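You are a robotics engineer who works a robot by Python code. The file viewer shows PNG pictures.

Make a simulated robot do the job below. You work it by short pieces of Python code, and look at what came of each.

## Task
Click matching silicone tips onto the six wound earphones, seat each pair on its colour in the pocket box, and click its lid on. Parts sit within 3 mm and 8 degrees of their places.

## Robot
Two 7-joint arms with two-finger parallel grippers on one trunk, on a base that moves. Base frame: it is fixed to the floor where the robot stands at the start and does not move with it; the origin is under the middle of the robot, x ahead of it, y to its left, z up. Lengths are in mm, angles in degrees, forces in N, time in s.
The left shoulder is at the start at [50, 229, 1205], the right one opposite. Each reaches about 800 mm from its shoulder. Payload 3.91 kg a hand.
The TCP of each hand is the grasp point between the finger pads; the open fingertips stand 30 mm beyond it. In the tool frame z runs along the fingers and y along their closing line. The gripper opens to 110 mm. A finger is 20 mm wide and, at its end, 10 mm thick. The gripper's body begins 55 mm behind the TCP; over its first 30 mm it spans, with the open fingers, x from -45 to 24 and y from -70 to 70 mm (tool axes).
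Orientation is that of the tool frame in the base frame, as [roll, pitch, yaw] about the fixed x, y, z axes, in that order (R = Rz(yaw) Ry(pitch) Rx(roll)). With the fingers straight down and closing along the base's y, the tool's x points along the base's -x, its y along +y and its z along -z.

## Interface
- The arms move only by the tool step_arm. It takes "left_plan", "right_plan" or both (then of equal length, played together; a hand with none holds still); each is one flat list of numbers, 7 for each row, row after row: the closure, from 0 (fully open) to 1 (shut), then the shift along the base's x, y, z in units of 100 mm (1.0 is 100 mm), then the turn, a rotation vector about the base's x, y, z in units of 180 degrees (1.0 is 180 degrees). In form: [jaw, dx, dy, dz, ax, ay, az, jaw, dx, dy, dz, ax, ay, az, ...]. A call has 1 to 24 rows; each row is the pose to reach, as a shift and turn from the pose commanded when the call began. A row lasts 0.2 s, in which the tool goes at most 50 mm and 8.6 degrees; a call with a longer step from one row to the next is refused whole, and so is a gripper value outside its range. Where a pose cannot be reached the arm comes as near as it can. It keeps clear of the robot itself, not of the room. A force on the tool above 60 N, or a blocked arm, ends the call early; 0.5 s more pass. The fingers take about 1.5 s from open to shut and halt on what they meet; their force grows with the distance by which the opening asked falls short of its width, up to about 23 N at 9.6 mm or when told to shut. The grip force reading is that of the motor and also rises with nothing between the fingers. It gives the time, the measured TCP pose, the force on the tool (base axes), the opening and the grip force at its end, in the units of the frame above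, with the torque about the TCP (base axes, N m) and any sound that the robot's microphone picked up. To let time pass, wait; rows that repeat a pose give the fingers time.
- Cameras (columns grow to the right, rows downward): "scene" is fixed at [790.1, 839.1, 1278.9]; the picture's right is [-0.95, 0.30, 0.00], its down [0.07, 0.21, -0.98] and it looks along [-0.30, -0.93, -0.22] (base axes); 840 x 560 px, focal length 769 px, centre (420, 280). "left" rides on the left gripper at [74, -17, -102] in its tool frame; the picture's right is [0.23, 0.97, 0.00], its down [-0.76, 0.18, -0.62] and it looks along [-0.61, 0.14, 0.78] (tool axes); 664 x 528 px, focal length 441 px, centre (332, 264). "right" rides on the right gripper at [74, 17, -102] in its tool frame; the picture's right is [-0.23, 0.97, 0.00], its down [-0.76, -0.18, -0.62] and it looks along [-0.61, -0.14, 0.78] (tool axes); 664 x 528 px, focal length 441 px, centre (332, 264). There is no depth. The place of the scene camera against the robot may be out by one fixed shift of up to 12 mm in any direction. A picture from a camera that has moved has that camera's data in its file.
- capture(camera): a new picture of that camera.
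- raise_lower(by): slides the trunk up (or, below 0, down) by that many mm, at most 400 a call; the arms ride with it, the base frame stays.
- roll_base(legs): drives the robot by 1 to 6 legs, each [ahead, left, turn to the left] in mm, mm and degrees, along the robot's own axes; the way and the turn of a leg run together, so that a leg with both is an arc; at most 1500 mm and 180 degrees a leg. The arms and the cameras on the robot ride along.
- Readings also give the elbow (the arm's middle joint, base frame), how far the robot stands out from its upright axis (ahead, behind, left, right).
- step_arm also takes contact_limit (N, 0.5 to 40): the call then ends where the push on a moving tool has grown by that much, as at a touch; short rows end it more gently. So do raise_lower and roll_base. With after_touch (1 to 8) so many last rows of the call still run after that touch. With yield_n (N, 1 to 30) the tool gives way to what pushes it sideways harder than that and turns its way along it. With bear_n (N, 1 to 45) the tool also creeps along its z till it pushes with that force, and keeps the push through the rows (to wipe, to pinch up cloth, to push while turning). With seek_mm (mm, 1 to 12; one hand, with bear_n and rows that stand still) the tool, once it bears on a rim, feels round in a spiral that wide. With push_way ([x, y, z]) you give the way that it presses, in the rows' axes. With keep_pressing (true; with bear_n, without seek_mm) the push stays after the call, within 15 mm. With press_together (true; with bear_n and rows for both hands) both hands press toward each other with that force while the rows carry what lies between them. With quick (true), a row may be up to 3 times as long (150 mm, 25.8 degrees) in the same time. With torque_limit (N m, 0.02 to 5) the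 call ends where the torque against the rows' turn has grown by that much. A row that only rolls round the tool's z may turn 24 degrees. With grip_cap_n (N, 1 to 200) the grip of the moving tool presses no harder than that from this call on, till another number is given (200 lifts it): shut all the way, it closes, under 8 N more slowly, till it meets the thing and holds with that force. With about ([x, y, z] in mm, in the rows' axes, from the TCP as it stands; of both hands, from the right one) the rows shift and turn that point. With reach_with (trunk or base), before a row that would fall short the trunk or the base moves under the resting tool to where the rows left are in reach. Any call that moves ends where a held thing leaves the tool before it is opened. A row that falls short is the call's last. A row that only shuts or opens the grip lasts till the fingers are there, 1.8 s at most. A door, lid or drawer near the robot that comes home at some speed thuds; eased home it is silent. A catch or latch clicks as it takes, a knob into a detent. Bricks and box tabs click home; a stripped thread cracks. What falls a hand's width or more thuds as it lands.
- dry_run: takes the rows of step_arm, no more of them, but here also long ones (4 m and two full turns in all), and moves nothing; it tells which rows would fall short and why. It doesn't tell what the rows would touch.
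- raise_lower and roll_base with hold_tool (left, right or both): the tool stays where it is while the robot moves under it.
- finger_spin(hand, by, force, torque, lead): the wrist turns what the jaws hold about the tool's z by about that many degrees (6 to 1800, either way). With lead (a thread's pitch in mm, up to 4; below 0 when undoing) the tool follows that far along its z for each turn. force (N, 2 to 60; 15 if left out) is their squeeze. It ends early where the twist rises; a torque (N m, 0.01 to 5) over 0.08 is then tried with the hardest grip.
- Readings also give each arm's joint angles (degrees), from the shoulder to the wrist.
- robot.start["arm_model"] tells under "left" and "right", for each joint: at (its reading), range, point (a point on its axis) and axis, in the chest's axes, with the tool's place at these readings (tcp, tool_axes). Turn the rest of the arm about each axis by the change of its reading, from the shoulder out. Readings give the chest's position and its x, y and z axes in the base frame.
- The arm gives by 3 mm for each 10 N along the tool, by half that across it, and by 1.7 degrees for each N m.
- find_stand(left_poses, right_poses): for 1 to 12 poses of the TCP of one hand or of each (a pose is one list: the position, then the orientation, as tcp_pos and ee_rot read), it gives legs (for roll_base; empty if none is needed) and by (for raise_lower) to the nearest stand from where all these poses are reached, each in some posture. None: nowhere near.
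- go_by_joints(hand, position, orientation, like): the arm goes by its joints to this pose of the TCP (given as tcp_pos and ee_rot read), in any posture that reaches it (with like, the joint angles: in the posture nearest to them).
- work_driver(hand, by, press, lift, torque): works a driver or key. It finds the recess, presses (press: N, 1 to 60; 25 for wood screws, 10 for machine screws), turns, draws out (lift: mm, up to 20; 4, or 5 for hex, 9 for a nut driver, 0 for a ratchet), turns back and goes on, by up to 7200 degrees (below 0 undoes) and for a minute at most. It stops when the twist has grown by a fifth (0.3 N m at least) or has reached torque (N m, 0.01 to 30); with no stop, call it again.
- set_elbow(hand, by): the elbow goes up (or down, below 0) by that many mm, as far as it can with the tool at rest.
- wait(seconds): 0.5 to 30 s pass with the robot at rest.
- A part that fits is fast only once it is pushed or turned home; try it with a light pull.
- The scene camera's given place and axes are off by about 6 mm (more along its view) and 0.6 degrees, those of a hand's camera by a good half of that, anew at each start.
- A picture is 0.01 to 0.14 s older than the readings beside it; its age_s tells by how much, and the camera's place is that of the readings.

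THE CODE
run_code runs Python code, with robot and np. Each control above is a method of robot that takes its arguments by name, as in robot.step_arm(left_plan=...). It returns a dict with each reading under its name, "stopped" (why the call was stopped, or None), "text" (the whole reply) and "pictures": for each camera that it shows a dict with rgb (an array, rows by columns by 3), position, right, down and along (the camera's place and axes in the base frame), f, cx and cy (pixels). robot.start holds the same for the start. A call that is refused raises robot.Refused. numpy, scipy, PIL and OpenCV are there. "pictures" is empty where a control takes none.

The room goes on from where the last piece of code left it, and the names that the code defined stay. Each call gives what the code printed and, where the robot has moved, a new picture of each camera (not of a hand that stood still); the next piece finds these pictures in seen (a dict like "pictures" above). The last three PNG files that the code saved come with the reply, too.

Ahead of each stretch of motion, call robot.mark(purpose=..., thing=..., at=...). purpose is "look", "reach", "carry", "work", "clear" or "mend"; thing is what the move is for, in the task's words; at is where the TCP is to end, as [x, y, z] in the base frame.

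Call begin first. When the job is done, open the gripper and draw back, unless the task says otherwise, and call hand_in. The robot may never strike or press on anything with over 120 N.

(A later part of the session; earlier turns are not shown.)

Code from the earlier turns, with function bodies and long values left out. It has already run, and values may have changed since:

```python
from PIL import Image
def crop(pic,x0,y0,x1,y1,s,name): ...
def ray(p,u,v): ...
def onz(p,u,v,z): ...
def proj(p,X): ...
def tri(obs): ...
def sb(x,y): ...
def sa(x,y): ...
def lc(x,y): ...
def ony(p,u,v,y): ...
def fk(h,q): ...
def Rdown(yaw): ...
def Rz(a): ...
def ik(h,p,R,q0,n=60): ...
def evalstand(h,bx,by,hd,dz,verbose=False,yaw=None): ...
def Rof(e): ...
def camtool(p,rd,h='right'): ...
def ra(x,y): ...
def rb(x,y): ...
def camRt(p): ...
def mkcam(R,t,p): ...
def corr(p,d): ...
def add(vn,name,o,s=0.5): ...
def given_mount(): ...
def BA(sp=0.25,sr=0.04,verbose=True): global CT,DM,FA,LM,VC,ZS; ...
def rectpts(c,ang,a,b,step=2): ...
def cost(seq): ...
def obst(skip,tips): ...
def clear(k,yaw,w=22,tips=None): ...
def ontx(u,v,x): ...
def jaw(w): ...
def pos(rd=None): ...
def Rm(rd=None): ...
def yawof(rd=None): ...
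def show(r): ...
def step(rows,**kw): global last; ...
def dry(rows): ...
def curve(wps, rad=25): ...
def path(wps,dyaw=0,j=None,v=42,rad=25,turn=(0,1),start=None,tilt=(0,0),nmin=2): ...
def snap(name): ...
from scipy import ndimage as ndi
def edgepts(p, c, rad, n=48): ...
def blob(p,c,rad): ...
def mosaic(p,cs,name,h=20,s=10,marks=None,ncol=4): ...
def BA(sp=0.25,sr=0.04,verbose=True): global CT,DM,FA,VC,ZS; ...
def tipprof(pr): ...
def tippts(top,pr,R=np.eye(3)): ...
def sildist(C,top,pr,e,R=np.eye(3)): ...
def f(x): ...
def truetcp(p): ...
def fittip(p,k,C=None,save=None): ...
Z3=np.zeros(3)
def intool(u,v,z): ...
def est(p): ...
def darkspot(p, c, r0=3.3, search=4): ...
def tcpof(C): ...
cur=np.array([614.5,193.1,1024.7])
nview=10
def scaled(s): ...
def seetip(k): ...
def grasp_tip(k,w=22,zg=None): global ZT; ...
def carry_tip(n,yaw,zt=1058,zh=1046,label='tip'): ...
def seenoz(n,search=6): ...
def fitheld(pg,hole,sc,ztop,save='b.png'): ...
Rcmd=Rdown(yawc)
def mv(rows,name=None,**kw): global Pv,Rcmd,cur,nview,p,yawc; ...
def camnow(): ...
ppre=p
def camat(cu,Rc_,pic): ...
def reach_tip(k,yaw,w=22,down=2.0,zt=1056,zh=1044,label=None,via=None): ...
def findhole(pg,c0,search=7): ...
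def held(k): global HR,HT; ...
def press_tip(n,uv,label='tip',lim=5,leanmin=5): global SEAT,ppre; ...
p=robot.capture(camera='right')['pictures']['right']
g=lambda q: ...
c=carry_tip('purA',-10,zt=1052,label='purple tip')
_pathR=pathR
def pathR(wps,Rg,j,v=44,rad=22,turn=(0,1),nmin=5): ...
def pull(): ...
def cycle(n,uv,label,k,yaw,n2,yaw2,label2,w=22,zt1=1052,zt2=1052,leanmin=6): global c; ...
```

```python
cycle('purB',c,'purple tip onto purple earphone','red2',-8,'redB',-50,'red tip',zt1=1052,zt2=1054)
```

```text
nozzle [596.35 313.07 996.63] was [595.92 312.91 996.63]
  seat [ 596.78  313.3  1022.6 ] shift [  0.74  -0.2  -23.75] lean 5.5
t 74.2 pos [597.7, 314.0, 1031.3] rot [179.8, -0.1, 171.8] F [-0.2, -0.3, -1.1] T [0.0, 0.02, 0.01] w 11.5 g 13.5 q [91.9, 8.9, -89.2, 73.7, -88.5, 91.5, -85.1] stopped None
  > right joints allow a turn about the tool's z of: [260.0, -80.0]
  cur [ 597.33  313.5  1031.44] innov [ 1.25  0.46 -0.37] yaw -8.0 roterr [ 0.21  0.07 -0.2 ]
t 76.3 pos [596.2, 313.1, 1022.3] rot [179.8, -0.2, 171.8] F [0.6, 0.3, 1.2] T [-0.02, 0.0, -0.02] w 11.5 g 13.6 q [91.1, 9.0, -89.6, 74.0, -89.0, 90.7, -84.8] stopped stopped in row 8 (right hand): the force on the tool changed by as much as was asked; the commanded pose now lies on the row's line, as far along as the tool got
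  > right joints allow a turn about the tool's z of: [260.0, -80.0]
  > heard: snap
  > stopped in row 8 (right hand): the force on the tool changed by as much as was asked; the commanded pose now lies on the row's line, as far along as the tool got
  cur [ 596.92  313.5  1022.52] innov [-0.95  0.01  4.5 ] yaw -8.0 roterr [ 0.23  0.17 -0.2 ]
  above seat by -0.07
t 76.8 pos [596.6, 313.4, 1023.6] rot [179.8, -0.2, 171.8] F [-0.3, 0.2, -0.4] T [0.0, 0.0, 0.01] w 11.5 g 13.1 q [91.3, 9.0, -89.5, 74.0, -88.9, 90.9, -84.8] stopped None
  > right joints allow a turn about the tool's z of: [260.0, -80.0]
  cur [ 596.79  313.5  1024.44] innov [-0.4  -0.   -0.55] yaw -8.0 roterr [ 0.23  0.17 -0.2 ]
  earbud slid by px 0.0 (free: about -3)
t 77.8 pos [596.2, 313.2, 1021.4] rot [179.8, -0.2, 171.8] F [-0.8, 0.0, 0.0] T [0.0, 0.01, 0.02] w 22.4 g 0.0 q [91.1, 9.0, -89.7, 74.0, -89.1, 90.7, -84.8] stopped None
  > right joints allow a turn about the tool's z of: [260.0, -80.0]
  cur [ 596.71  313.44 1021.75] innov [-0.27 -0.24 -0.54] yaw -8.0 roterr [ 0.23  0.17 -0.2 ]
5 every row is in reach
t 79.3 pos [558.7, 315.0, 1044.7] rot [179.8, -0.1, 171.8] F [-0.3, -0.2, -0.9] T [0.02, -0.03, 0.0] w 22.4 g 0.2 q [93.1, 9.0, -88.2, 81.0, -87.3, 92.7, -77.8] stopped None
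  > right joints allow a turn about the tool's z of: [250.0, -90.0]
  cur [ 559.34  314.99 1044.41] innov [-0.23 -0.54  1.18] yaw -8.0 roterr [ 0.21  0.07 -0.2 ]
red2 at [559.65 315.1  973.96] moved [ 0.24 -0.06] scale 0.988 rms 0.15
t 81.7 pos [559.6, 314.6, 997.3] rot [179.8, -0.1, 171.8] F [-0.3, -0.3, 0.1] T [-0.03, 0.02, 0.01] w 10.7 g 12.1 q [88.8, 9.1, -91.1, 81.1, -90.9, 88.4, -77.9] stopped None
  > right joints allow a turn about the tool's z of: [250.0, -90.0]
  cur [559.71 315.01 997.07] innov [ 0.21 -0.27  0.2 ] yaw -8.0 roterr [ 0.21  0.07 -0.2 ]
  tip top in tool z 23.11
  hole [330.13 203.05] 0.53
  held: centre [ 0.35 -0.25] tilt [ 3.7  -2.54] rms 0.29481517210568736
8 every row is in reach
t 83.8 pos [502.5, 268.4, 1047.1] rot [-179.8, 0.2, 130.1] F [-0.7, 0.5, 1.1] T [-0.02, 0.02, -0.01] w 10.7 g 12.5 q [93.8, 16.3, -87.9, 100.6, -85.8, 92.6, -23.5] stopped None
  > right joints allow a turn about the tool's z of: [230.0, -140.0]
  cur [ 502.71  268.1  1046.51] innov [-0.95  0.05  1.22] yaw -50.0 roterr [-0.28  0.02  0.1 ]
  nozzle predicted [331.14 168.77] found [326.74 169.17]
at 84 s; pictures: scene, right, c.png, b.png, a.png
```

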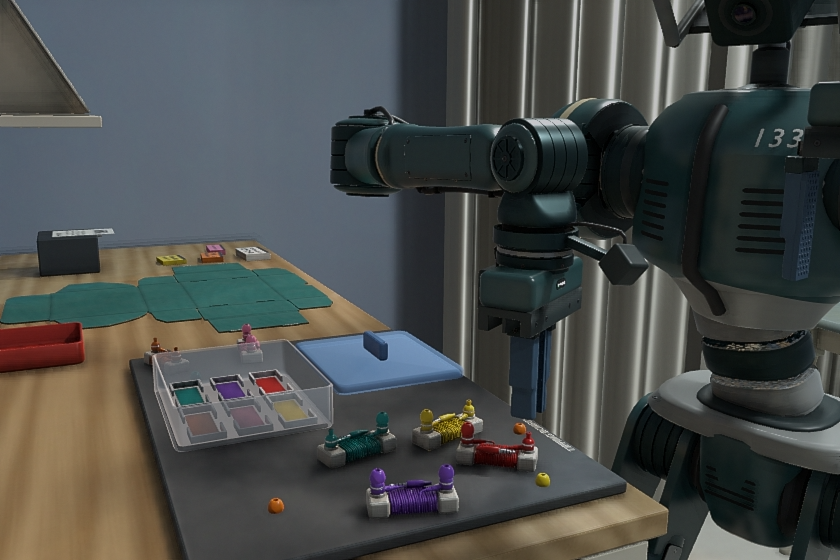

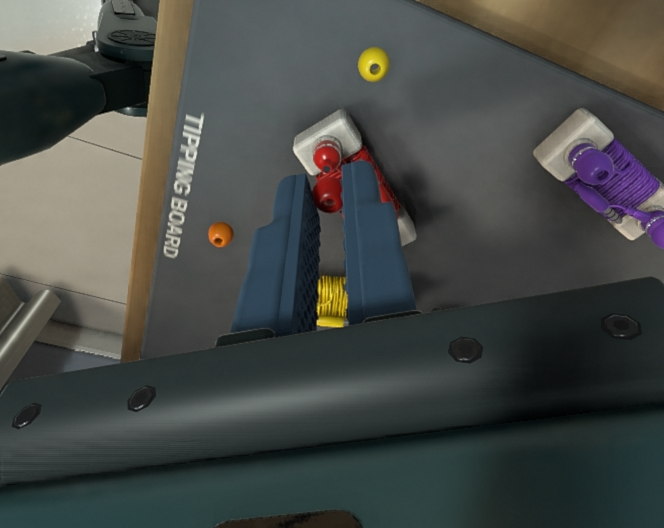

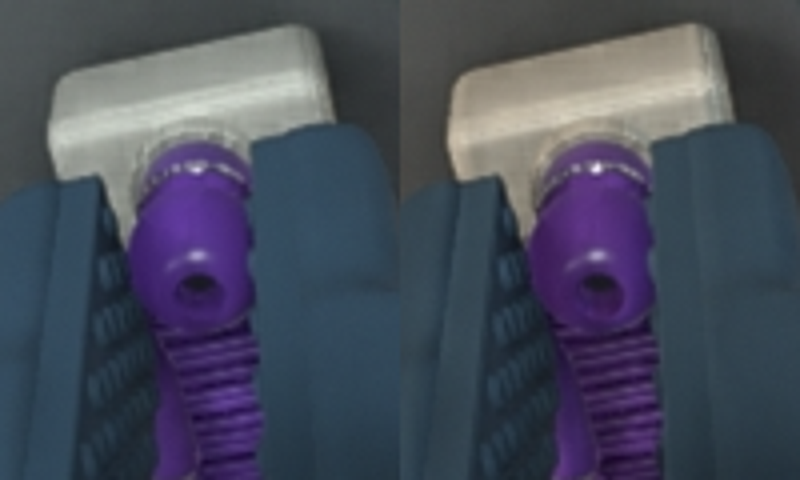

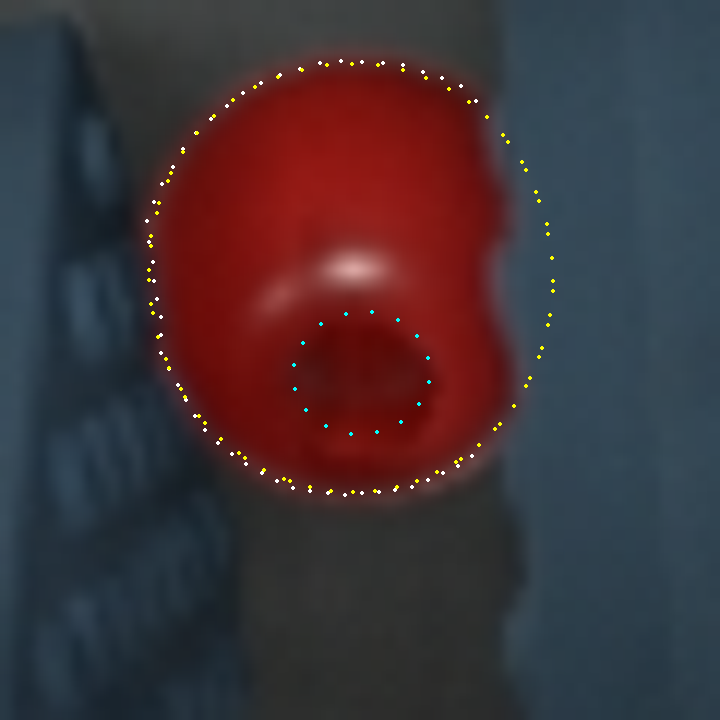

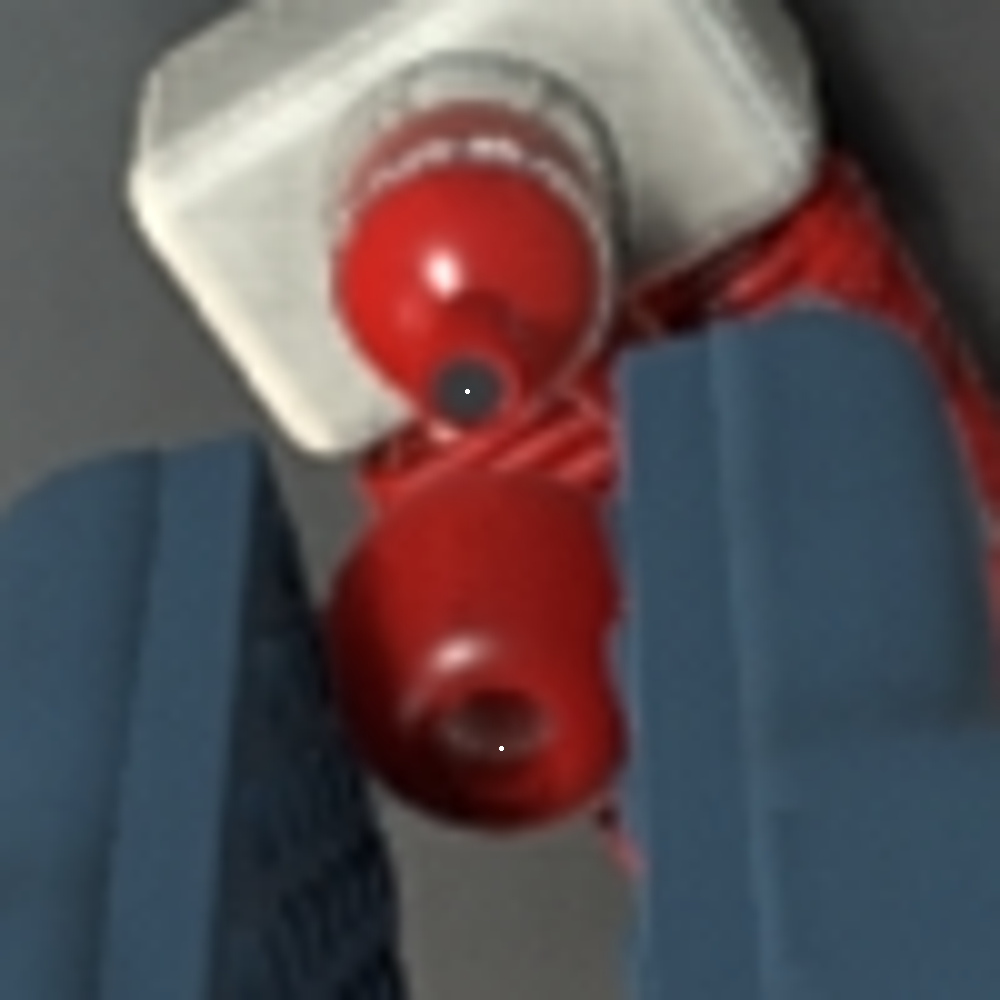

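```python
cycle('redB',c,'red tip onto red earphone','yel1',-88,'yelB',-72,'yellow tip',zt1=1052,zt2=1056)
```

```text
nozzle [501.68 267.17 996.63] was [503.11 268.08 996.63]
  seat [ 502.09  267.05 1022.45] shift [ -0.62  -1.05 -24.06] lean 4.5
t 84.8 pos [503.8, 268.2, 1030.5] rot [180.0, 0.1, 130.1] F [-0.4, 0.2, 0.8] T [0.02, -0.03, -0.02] w 10.7 g 11.8 q [92.3, 16.5, -89.1, 101.3, -87.5, 91.2, -23.3] stopped None
  > right joints allow a turn about the tool's z of: [190.0, -140.0]
  cur [ 502.54  267.23 1031.23] innov [ 1.33  0.53 -0.67] yaw -50.0 roterr [-0.08 -0.06  0.1 ]
t 86.9 pos [501.9, 266.2, 1023.6] rot [180.0, 0.1, 130.1] F [-0.9, -0.4, 1.0] T [-0.01, -0.01, 0.03] w 10.7 g 12.1 q [91.5, 16.6, -89.7, 101.4, -88.4, 90.5, -23.3] stopped stopped in row 8 (right hand): the force on the tool changed by as much as was asked; the commanded pose now lies on the row's line, as far along as the tool got
  > right joints allow a turn about the tool's z of: [190.0, -140.0]
  > heard: snap
  > stopped in row 8 (right hand): the force on the tool changed by as much as was asked; the commanded pose now lies on the row's line, as far along as the tool got
  cur [ 502.26  267.   1023.33] innov [-0.7  -0.56  5.51] yaw -50.0 roterr [-0.08 -0.06  0.1 ]
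  above seat by 0.88
t 87.4 pos [502.7, 268.2, 1025.3] rot [180.0, 0.1, 130.1] F [0.3, -0.6, 0.0] T [0.01, 0.0, 0.0] w 10.7 g 12.3 q [91.7, 16.6, -89.6, 101.4, -88.2, 90.7, -23.3] stopped None
  > right joints allow a turn about the tool's z of: [190.0, -140.0]
  cur [ 502.36  267.17 1025.57] innov [0.31 0.53 0.08] yaw -50.0 roterr [-0.08 -0.06  0.1 ]
  earbud slid by px 0.0 (free: about -3)
t 88.1 pos [501.7, 267.0, 1022.6] rot [180.0, 0.1, 130.1] F [-0.4, -0.2, 0.4] T [0.0, 0.02, 0.02] w 21.5 g 0.1 q [91.5, 16.6, -89.7, 101.4, -88.5, 90.5, -23.3] stopped None
  > right joints allow a turn about the tool's z of: [190.0, -140.0]
  cur [ 502.18  267.18 1022.87] innov [-0.67  0.05 -0.55] yaw -50.0 roterr [-0.08 -0.06  0.1 ]
7 every row is in reach
t 90.0 pos [506.8, 304.0, 1043.4] rot [-180.0, -0.3, 91.8] F [0.5, -0.2, 0.1] T [-0.03, 0.0, -0.01] w 21.5 g 0.0 q [93.8, 10.4, -88.7, 93.0, -86.2, 91.5, 13.0] stopped None
  > right joints allow a turn about the tool's z of: [160.0, -180.0]
  cur [ 505.13  303.04 1043.78] innov [ 1.13  1.28 -0.64] yaw -88.0 roterr [ 0.3   0.01 -0.2 ]
yel1 at [503.92 301.56 974.08] moved [-0.86 -1.09] scale 1.003 rms 0.19
t 92.0 pos [504.3, 302.2, 995.7] rot [-180.0, 0.0, 91.7] F [-0.1, -0.2, 3.2] T [0.0, 0.01, 0.02] w 11.2 g 11.6 q [89.7, 10.5, -92.3, 93.6, -90.5, 87.7, 13.3] stopped None
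  > right joints allow a turn about the tool's z of: [160.0, -180.0]
  cur [503.89 301.68 996.82] innov [-0.1   0.35 -0.51] yaw -88.0 roterr [-0.   0.  -0.3]
  tip top in tool z 22.74
  hole [329.88 204.13] 0.69
  held: centre [ 0.58 -0.3 ] tilt [2.97 1.17] rms 0.2469623842273427
5 every row is in reach
t 93.5 pos [523.6, 178.9, 1045.3] rot [179.7, 0.0, 108.0] F [0.2, -0.2, 0.2] T [-0.03, -0.02, -0.02] w 11.2 g 13.8 q [93.1, 33.5, -87.0, 114.2, -85.8, 93.3, -5.0] stopped None
  > right joints allow a turn about the tool's z of: [180.0, -160.0]
  cur [ 524.08  179.65 1045.55] innov [-1.03  0.24 -0.88] yaw -72.0 roterr [ 0.09 -0.29  0.  ]
  nozzle predicted [331.56 169.84] found [327.56 170.64]
at 93 s; pictures: scene, right, c.png, b.png, a.png
```

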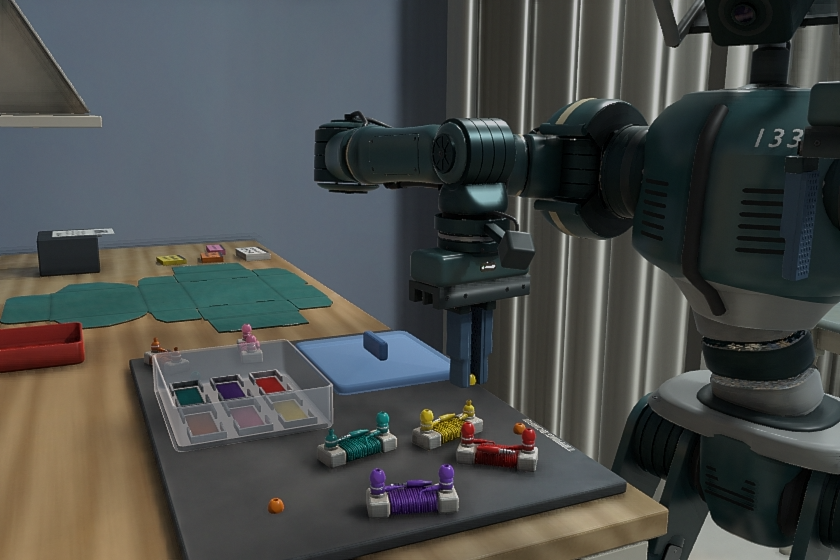

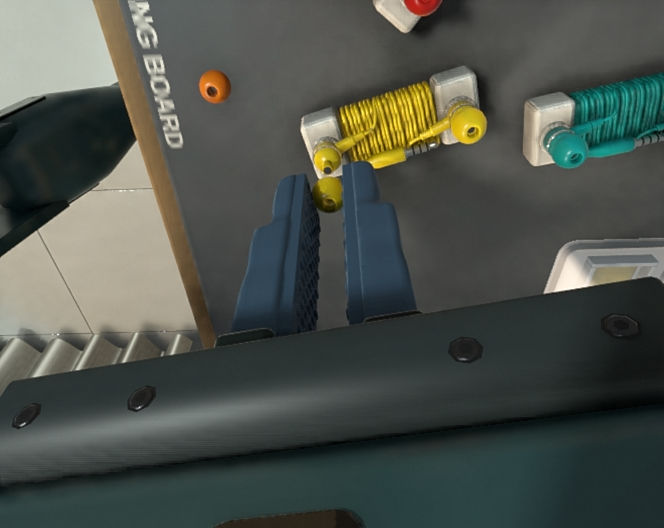

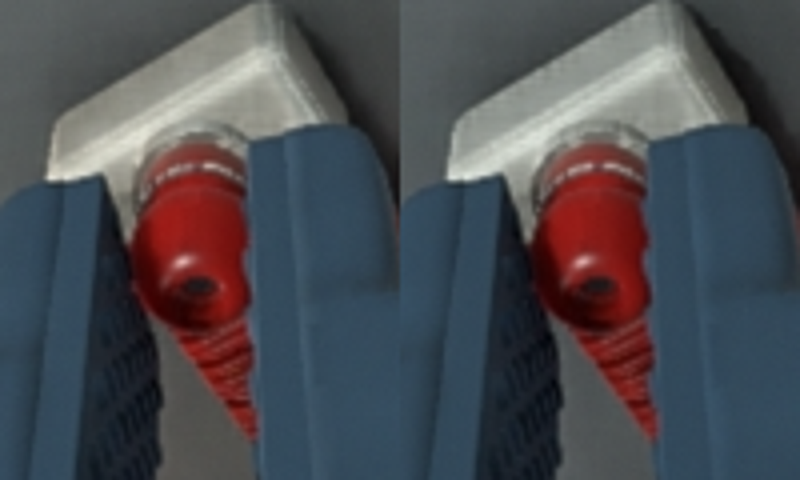

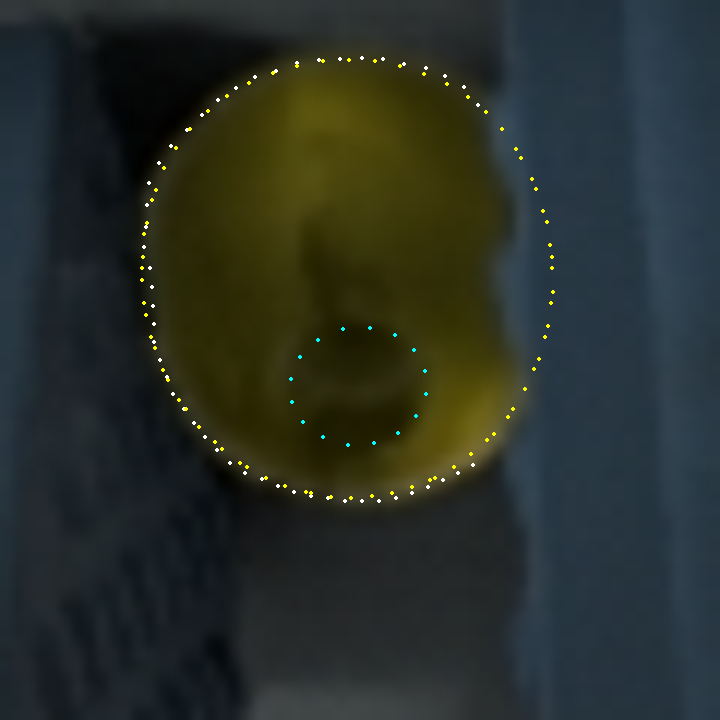

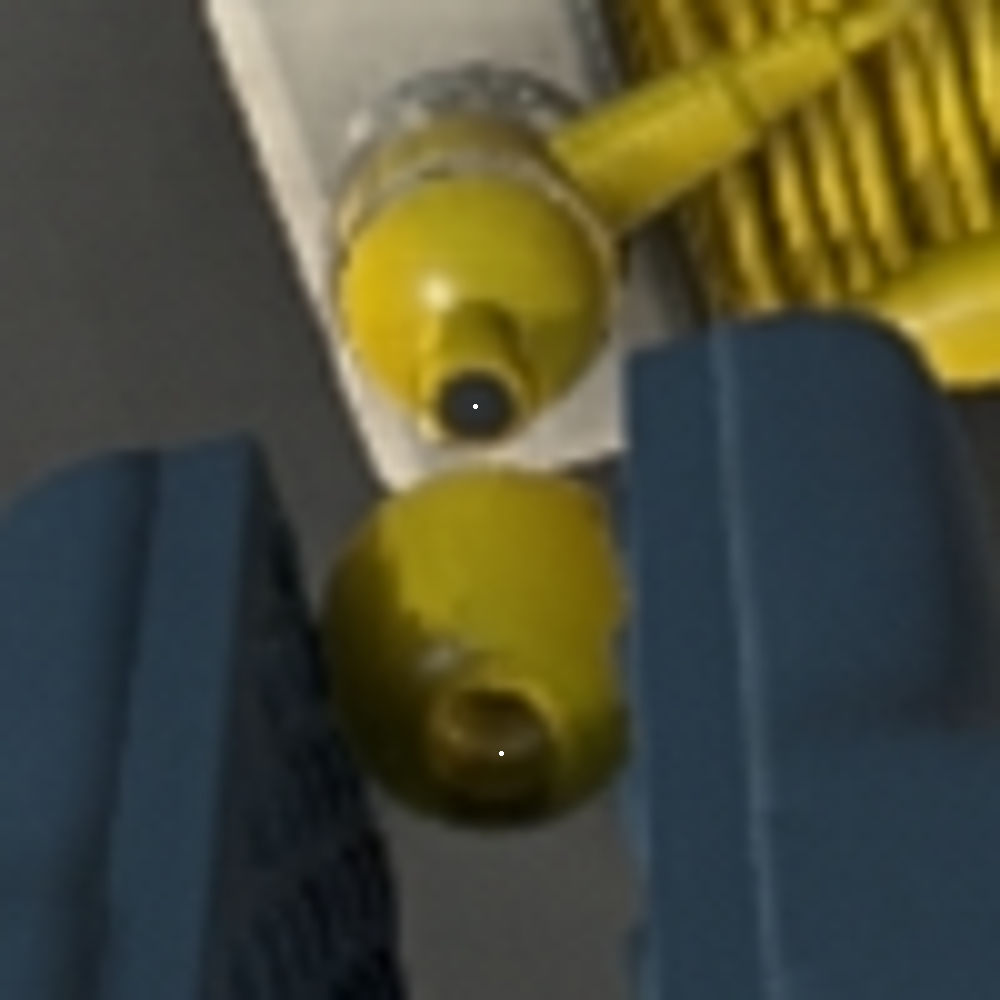

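```python
cycle('yelB',c,'yellow tip onto yellow earphone','or1',-68,'orB',-80,'orange tip',zt1=1052,zt2=1064)
```

```text
nozzle [523.1  179.07 996.63] was [524.59 179.53 996.63]
  seat [ 523.55  178.62 1022.08] shift [ -0.53  -1.04 -23.48] lean 3.2
t 94.4 pos [524.2, 178.0, 1031.2] rot [-180.0, 0.3, 108.0] F [0.1, 0.3, -0.7] T [0.0, 0.02, -0.03] w 11.2 g 13.9 q [91.7, 33.7, -88.1, 114.5, -87.6, 92.3, -5.1] stopped None
  > right joints allow a turn about the tool's z of: [180.0, -160.0]
  cur [ 523.72  178.46 1031.26] innov [ 0.44 -0.42  0.49] yaw -72.0 roterr [-0.29 -0.09  0.  ]
t 96.9 pos [524.0, 178.1, 1021.5] rot [-180.0, 0.3, 108.0] F [0.1, 0.5, 0.9] T [-0.02, -0.02, -0.02] w 11.0 g 13.7 q [90.7, 33.7, -88.8, 114.5, -88.8, 91.4, -5.1] stopped stopped in row 10 (right hand): the force on the tool changed by as much as was asked; the commanded pose now lies on the row's line, as far along as the tool got
  > right joints allow a turn about the tool's z of: [170.0, -160.0]
  > heard: snap
  > stopped in row 10 (right hand): the force on the tool changed by as much as was asked; the commanded pose now lies on the row's line, as far along as the tool got
  cur [ 523.8   178.18 1021.31] innov [ 0.21 -0.69  3.46] yaw -72.0 roterr [-0.29 -0.09  0.  ]
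  above seat by -0.77
t 97.4 pos [524.8, 179.1, 1024.5] rot [-180.0, 0.3, 108.0] F [-0.1, 0.4, -0.6] T [-0.01, 0.04, -0.02] w 11.0 g 13.4 q [90.8, 33.7, -88.6, 114.5, -88.6, 91.6, -5.1] stopped None
  > right joints allow a turn about the tool's z of: [170.0, -160.0]
  cur [ 523.86  178.52 1023.83] innov [0.18 1.07 0.63] yaw -72.0 roterr [-0.29 -0.09  0.  ]
  earbud slid by px 0.0 (free: about -3)
t 98.1 pos [523.4, 178.2, 1021.2] rot [-180.0, 0.3, 108.0] F [0.4, -1.6, 0.1] T [0.01, 0.03, -0.03] w 21.8 g 0.0 q [90.6, 33.7, -88.8, 114.5, -88.9, 91.4, -5.1] stopped None
  > right joints allow a turn about the tool's z of: [170.0, -160.0]
  cur [ 523.84  178.4  1021.28] innov [-0.08 -0.45 -0.14] yaw -72.0 roterr [-0.29 -0.09  0.  ]
5 every row is in reach
t 99.4 pos [477.1, 197.9, 1044.8] rot [-179.7, 0.0, 111.8] F [0.2, -0.6, 0.4] T [0.04, 0.05, -0.03] w 21.8 g 0.2 q [92.7, 27.8, -86.4, 118.1, -85.4, 93.2, 0.8] stopped None
  > right joints allow a turn about the tool's z of: [170.0, -170.0]
  cur [ 476.95  198.25 1044.27] innov [-0.47 -0.25  0.72] yaw -68.0 roterr [-0.11  0.28 -0.2 ]
or1 at [476.62 198.36 974.05] moved [-0.48  0.03] scale 0.999 rms 0.13
t 101.5 pos [477.8, 198.0, 997.2] rot [-179.7, 0.0, 111.8] F [-0.5, -0.8, 0.2] T [0.0, 0.0, 0.0] w 11.3 g 14.2 q [87.8, 27.9, -90.7, 118.4, -92.3, 89.4, 0.8] stopped None
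  > right joints allow a turn about the tool's z of: [170.0, -170.0]
  cur [476.89 198.12 996.98] innov [ 0.79 -0.68 -0.06] yaw -68.0 roterr [-0.11  0.28 -0.2 ]
  tip top in tool z 22.93
  hole [331.13 204.59] 0.59
  held: centre [ 0.02 -0.3 ] tilt [ 6.13 -0.5 ] rms 0.18646875544947658
14 every row is in reach
t 105.0 pos [791.1, -84.1, 1044.6] rot [179.9, 0.0, 100.1] F [0.1, -0.3, -0.5] T [-0.01, 0.0, 0.02] w 10.9 g 14.6 q [90.1, 56.3, -84.4, 67.9, -92.0, 95.1, -66.4] stopped None
  > right joints allow a turn about the tool's z of: [230.0, -100.0]
  cur [ 791.33  -84.03 1045.04] innov [-0.34 -0.33 -1.16] yaw -80.0 roterr [ 0.02 -0.1   0.1 ]
  nozzle predicted [330.94 169.38] found [330.14 171.78]
at 105 s; pictures: scene, right, c.png, b.png, a.png
```

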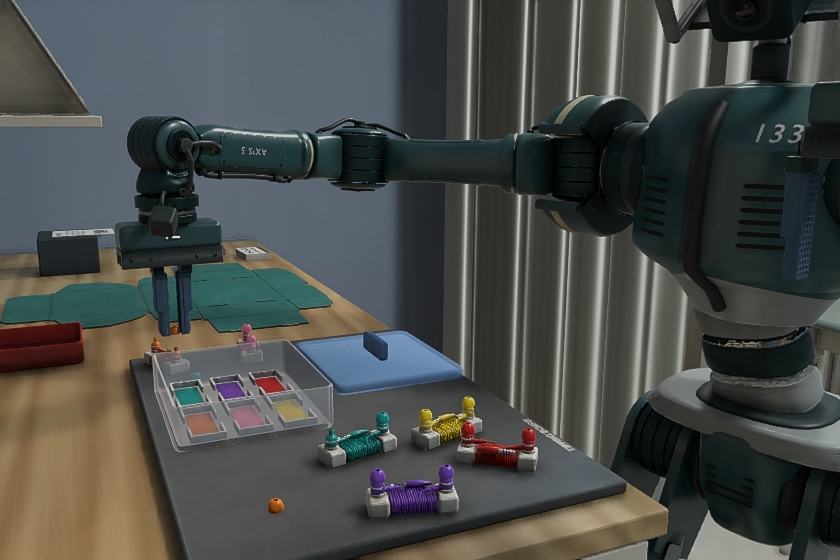

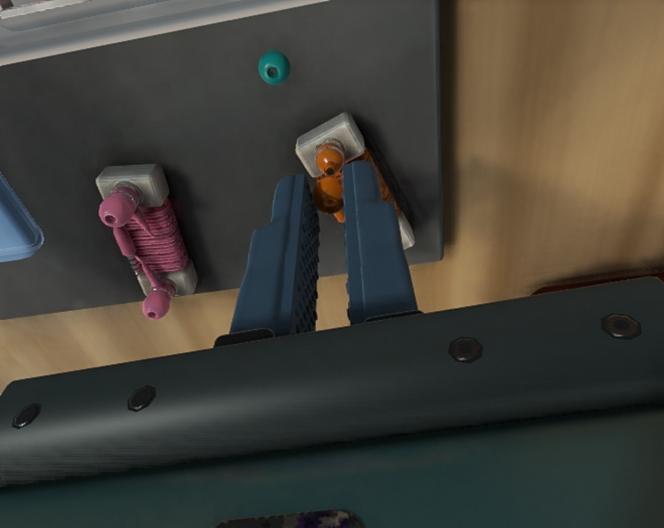

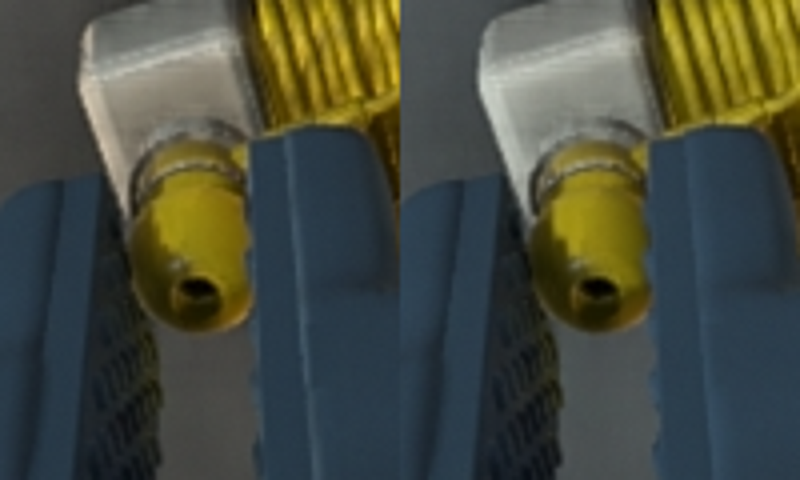

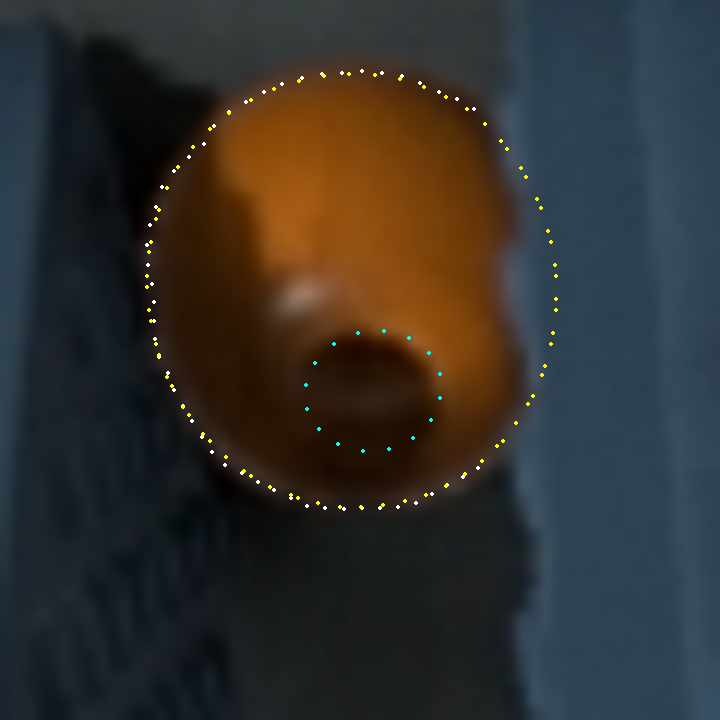

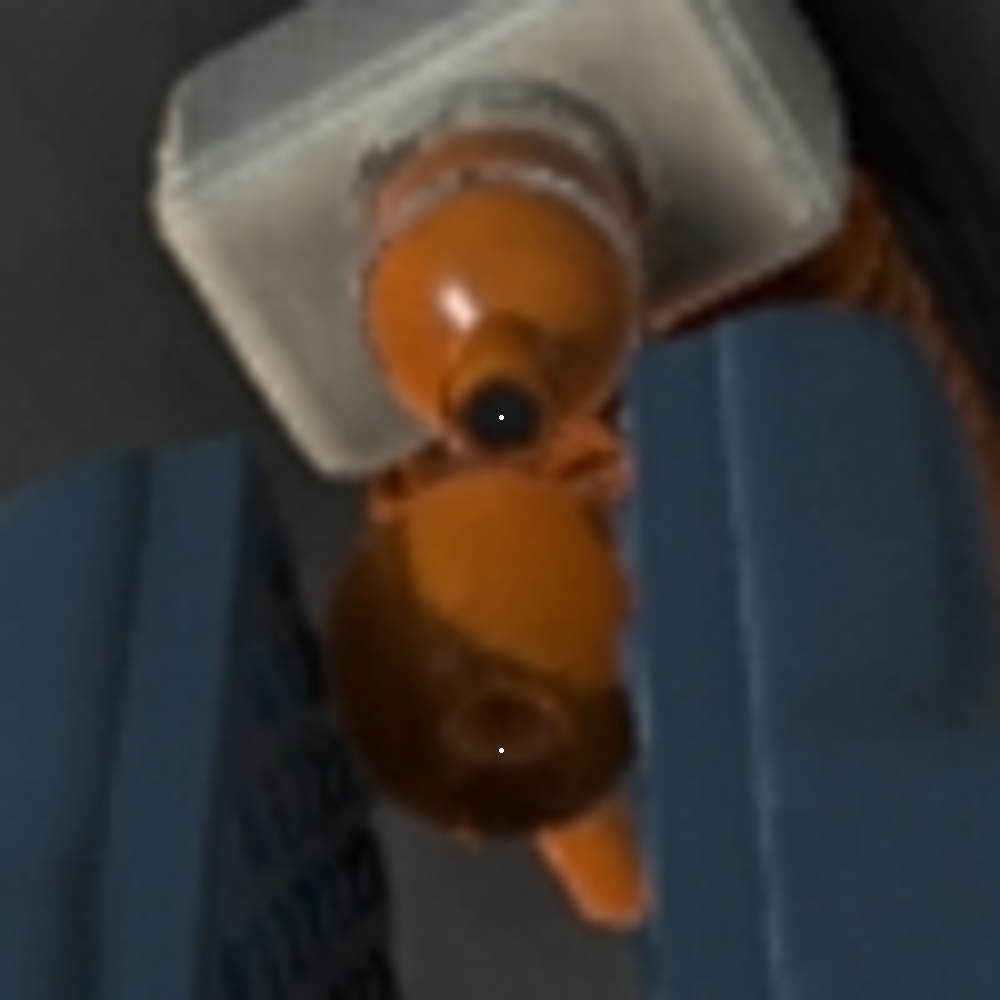

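```python
C=camnow();Tt=fittip(p,'teal2',C)[0];print(Tt,LM['c_teal2'])
for uv,z in (((200,28),966),((330,2),966),((297,140),966),((346,113),966),((352,118),975),((364,150),982),((296,150),982)):
    X=onz(C,*uv,z);print(uv,X,(Rdown(-83).T@(X-Tt))[:2])
LM['c_teal2'][:2]=Tt[:2]
cycle('orB',c,'orange tip onto orange earphone','teal2',-83,None,None,'teal tip',w=20,zt1=1054,leanmin=7.5)
```

```text
[771.18 -53.8  974.11] [771.47 -52.86 968.85]
(200, 28) [745.19 -38.85 966.  ] [ 18.01 -23.98]
(330, 2) [794.07 -33.06 966.  ] [17.8  25.24]
(297, 140) [776.79 -84.32 966.  ] [-30.97   1.84]
(346, 113) [798.47 -73.67 966.  ] [-23.04  24.66]
(352, 118) [800.67 -72.56 975.  ] [-22.21  26.98]
(364, 150) [804.98 -83.27 982.  ] [-33.37  29.95]
(296, 150) [777.62 -81.78 982.  ] [-28.55   2.97]
  nozzle [791.25 -84.74 996.63] was [791.61 -83.76 996.63]
  seat [ 791.53  -84.71 1022.29] shift [  0.21  -0.68 -22.75] lean 6.2
t 105.8 pos [792.3, -83.9, 1032.0] rot [179.9, 0.0, 100.1] F [-0.4, -0.7, 0.6] T [0.0, 0.02, 0.0] w 10.9 g 14.3 q [88.7, 56.3, -84.6, 67.8, -92.2, 93.5, -66.6] stopped None
  > right joints allow a turn about the tool's z of: [240.0, -100.0]
  cur [ 791.75  -84.31 1031.67] innov [0.46 0.84 0.79] yaw -80.0 roterr [ 0.02 -0.1   0.1 ]
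t 108.5 pos [792.7, -84.3, 1023.2] rot [179.9, 0.0, 100.0] F [0.7, 1.0, 1.4] T [0.01, 0.03, 0.02] w 10.9 g 14.4 q [87.6, 56.5, -84.7, 68.1, -92.4, 92.5, -66.5] stopped stopped in row 10 (right hand): the force on the tool changed by as much as was asked; the commanded pose now lies on the row's line, as far along as the tool got
  > right joints allow a turn about the tool's z of: [240.0, -100.0]
  > heard: snap
  > stopped in row 10 (right hand): the force on the tool changed by as much as was asked; the commanded pose now lies on the row's line, as far along as the tool got
  cur [ 791.95  -84.33 1023.09] innov [ 0.44 -0.03  4.84] yaw -80.0 roterr [ 0.02 -0.1   0.  ]
  above seat by 0.8
t 109.0 pos [791.8, -85.5, 1025.3] rot [179.9, 0.0, 100.1] F [-0.3, -0.1, -1.2] T [-0.02, -0.01, -0.01] w 10.9 g 13.7 q [87.9, 56.6, -84.7, 68.2, -92.4, 92.7, -66.5] stopped None
  > right joints allow a turn about the tool's z of: [240.0, -100.0]
  cur [ 791.9   -84.65 1025.17] innov [-0.15 -0.96 -0.25] yaw -80.0 roterr [ 0.02 -0.1   0.1 ]
  earbud slid by px 0.0 (free: about -3)
t 109.9 pos [791.8, -82.9, 1021.0] rot [179.9, 0.0, 100.1] F [0.2, 0.3, -0.5] T [0.01, 0.01, 0.02] w 20.4 g 0.0 q [87.5, 56.6, -84.7, 68.2, -92.4, 92.4, -66.4] stopped None
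  > right joints allow a turn about the tool's z of: [240.0, -100.0]
  cur [ 791.81  -84.31 1022.07] innov [-0.31  1.22 -1.65] yaw -80.0 roterr [ 0.02 -0.1   0.1 ]
5 every row is in reach
t 111.4 pos [771.2, -55.5, 1043.4] rot [179.7, 0.0, 97.4] F [-0.3, 1.0, -1.0] T [-0.01, 0.0, 0.02] w 20.4 g 0.0 q [89.1, 56.6, -83.5, 75.2, -92.0, 95.2, -56.7] stopped None
  > right joints allow a turn about the tool's z of: [220.0, -110.0]
  cur [ 771.08  -54.09 1043.68] innov [-0.32 -0.93 -0.93] yaw -83.0 roterr [ 0.04 -0.3   0.4 ]
teal2 at [771.15 -53.62 974.01] moved [-0.03  0.18] scale 0.994 rms 0.13
at 111 s; pictures: scene, right, c.png, a.png
```

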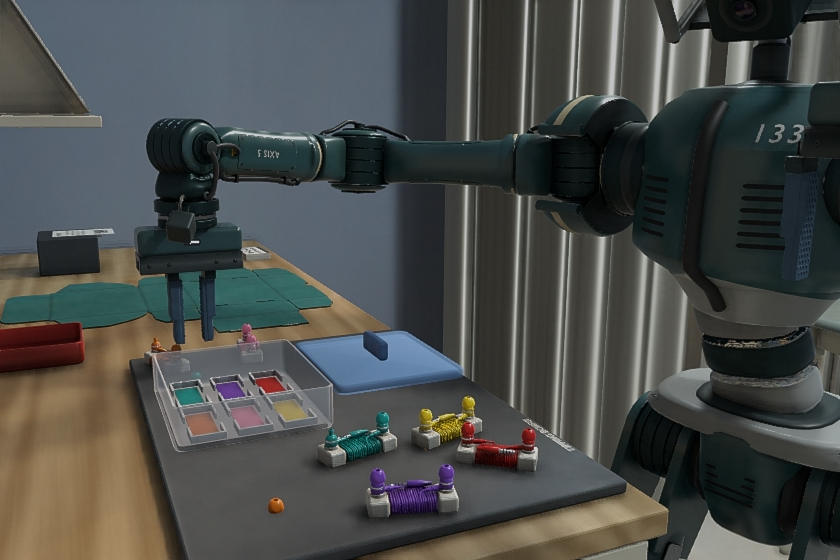

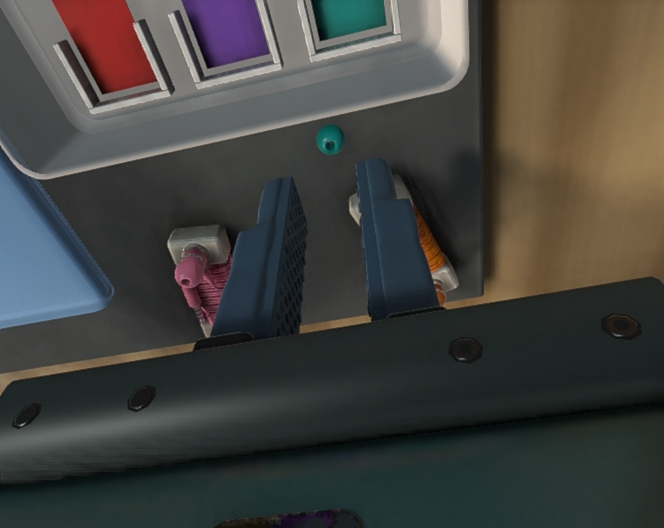

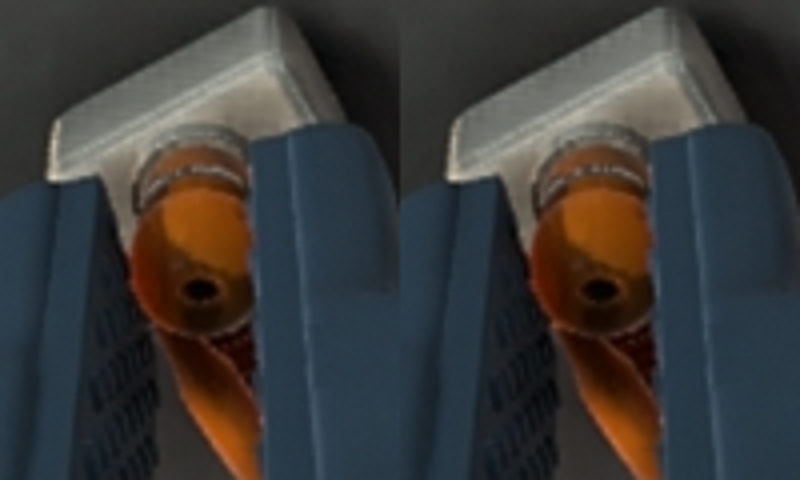

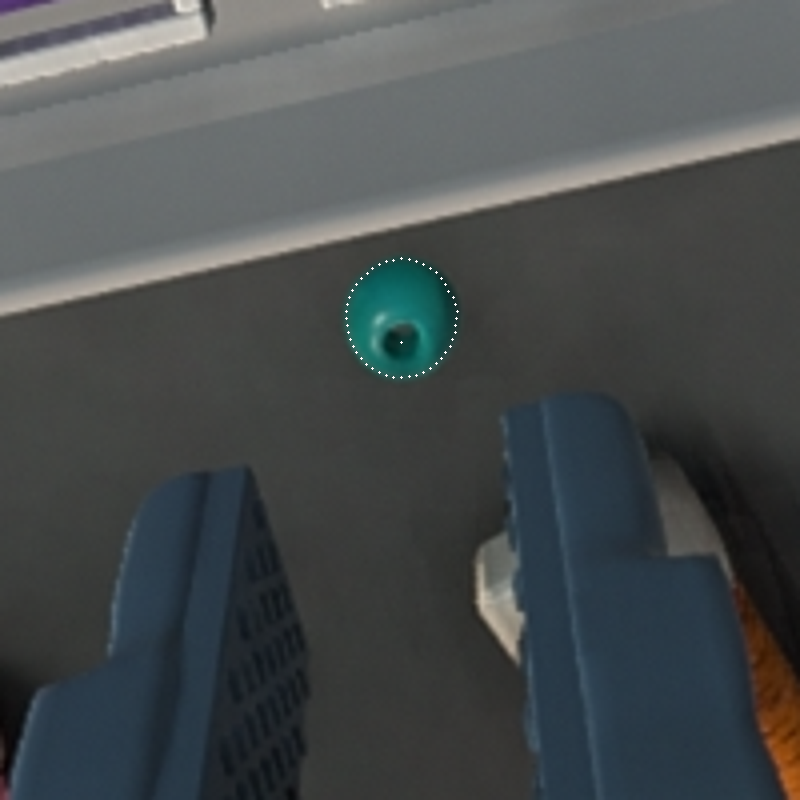

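```python
C=camnow();print([(Rcmd.T@(onz(C,330,118.5,z)-cur))[0] for z in (1000,1005,1010,1013)])
VBOX1='R%d'%nview
grasp_tip('teal2',20);held('teal2')
c=carry_tip('tealA',-45,zt=1072,label='teal tip')
```

```text
[np.float64(21.03833293837561), np.float64(22.85142774410039), np.float64(24.664522549825172), np.float64(25.752379433260025)]
t 113.7 pos [771.7, -53.5, 996.3] rot [179.8, 0.1, 96.9] F [-1.2, 0.2, 0.7] T [0.01, -0.01, 0.0] w 11.0 g 11.2 q [84.2, 56.6, -84.5, 75.3, -93.3, 89.7, -56.2] stopped None
  > right joints allow a turn about the tool's z of: [230.0, -110.0]
  cur [771.26 -53.44 996.7 ] innov [ 0.33  0.54 -0.85] yaw -83.0 roterr [-0.08 -0.21 -0.1 ]
  tip top in tool z 22.69
  hole [331.13 204.7 ] 0.54
  held: centre [-1.34  0.07] tilt [  2.91 -13.87] rms 1.7700168022462321
11 every row is in reach
t 116.5 pos [665.3, 210.6, 1046.3] rot [-179.7, -0.1, 135.0] F [-0.6, -0.2, 0.1] T [-0.01, 0.0, -0.02] w 10.9 g 13.2 q [90.3, 25.6, -84.6, 79.5, -90.5, 95.6, -59.0] stopped None
  > right joints allow a turn about the tool's z of: [230.0, -110.0]
  cur [ 665.61  210.3  1046.33] innov [0.16 0.52 0.45] yaw -45.0 roterr [-0.14  0.28  0.  ]
  nozzle predicted [329.47 169.15] found [329.47 171.15]
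at 117 s; pictures: scene, right, b.png, a.png
```

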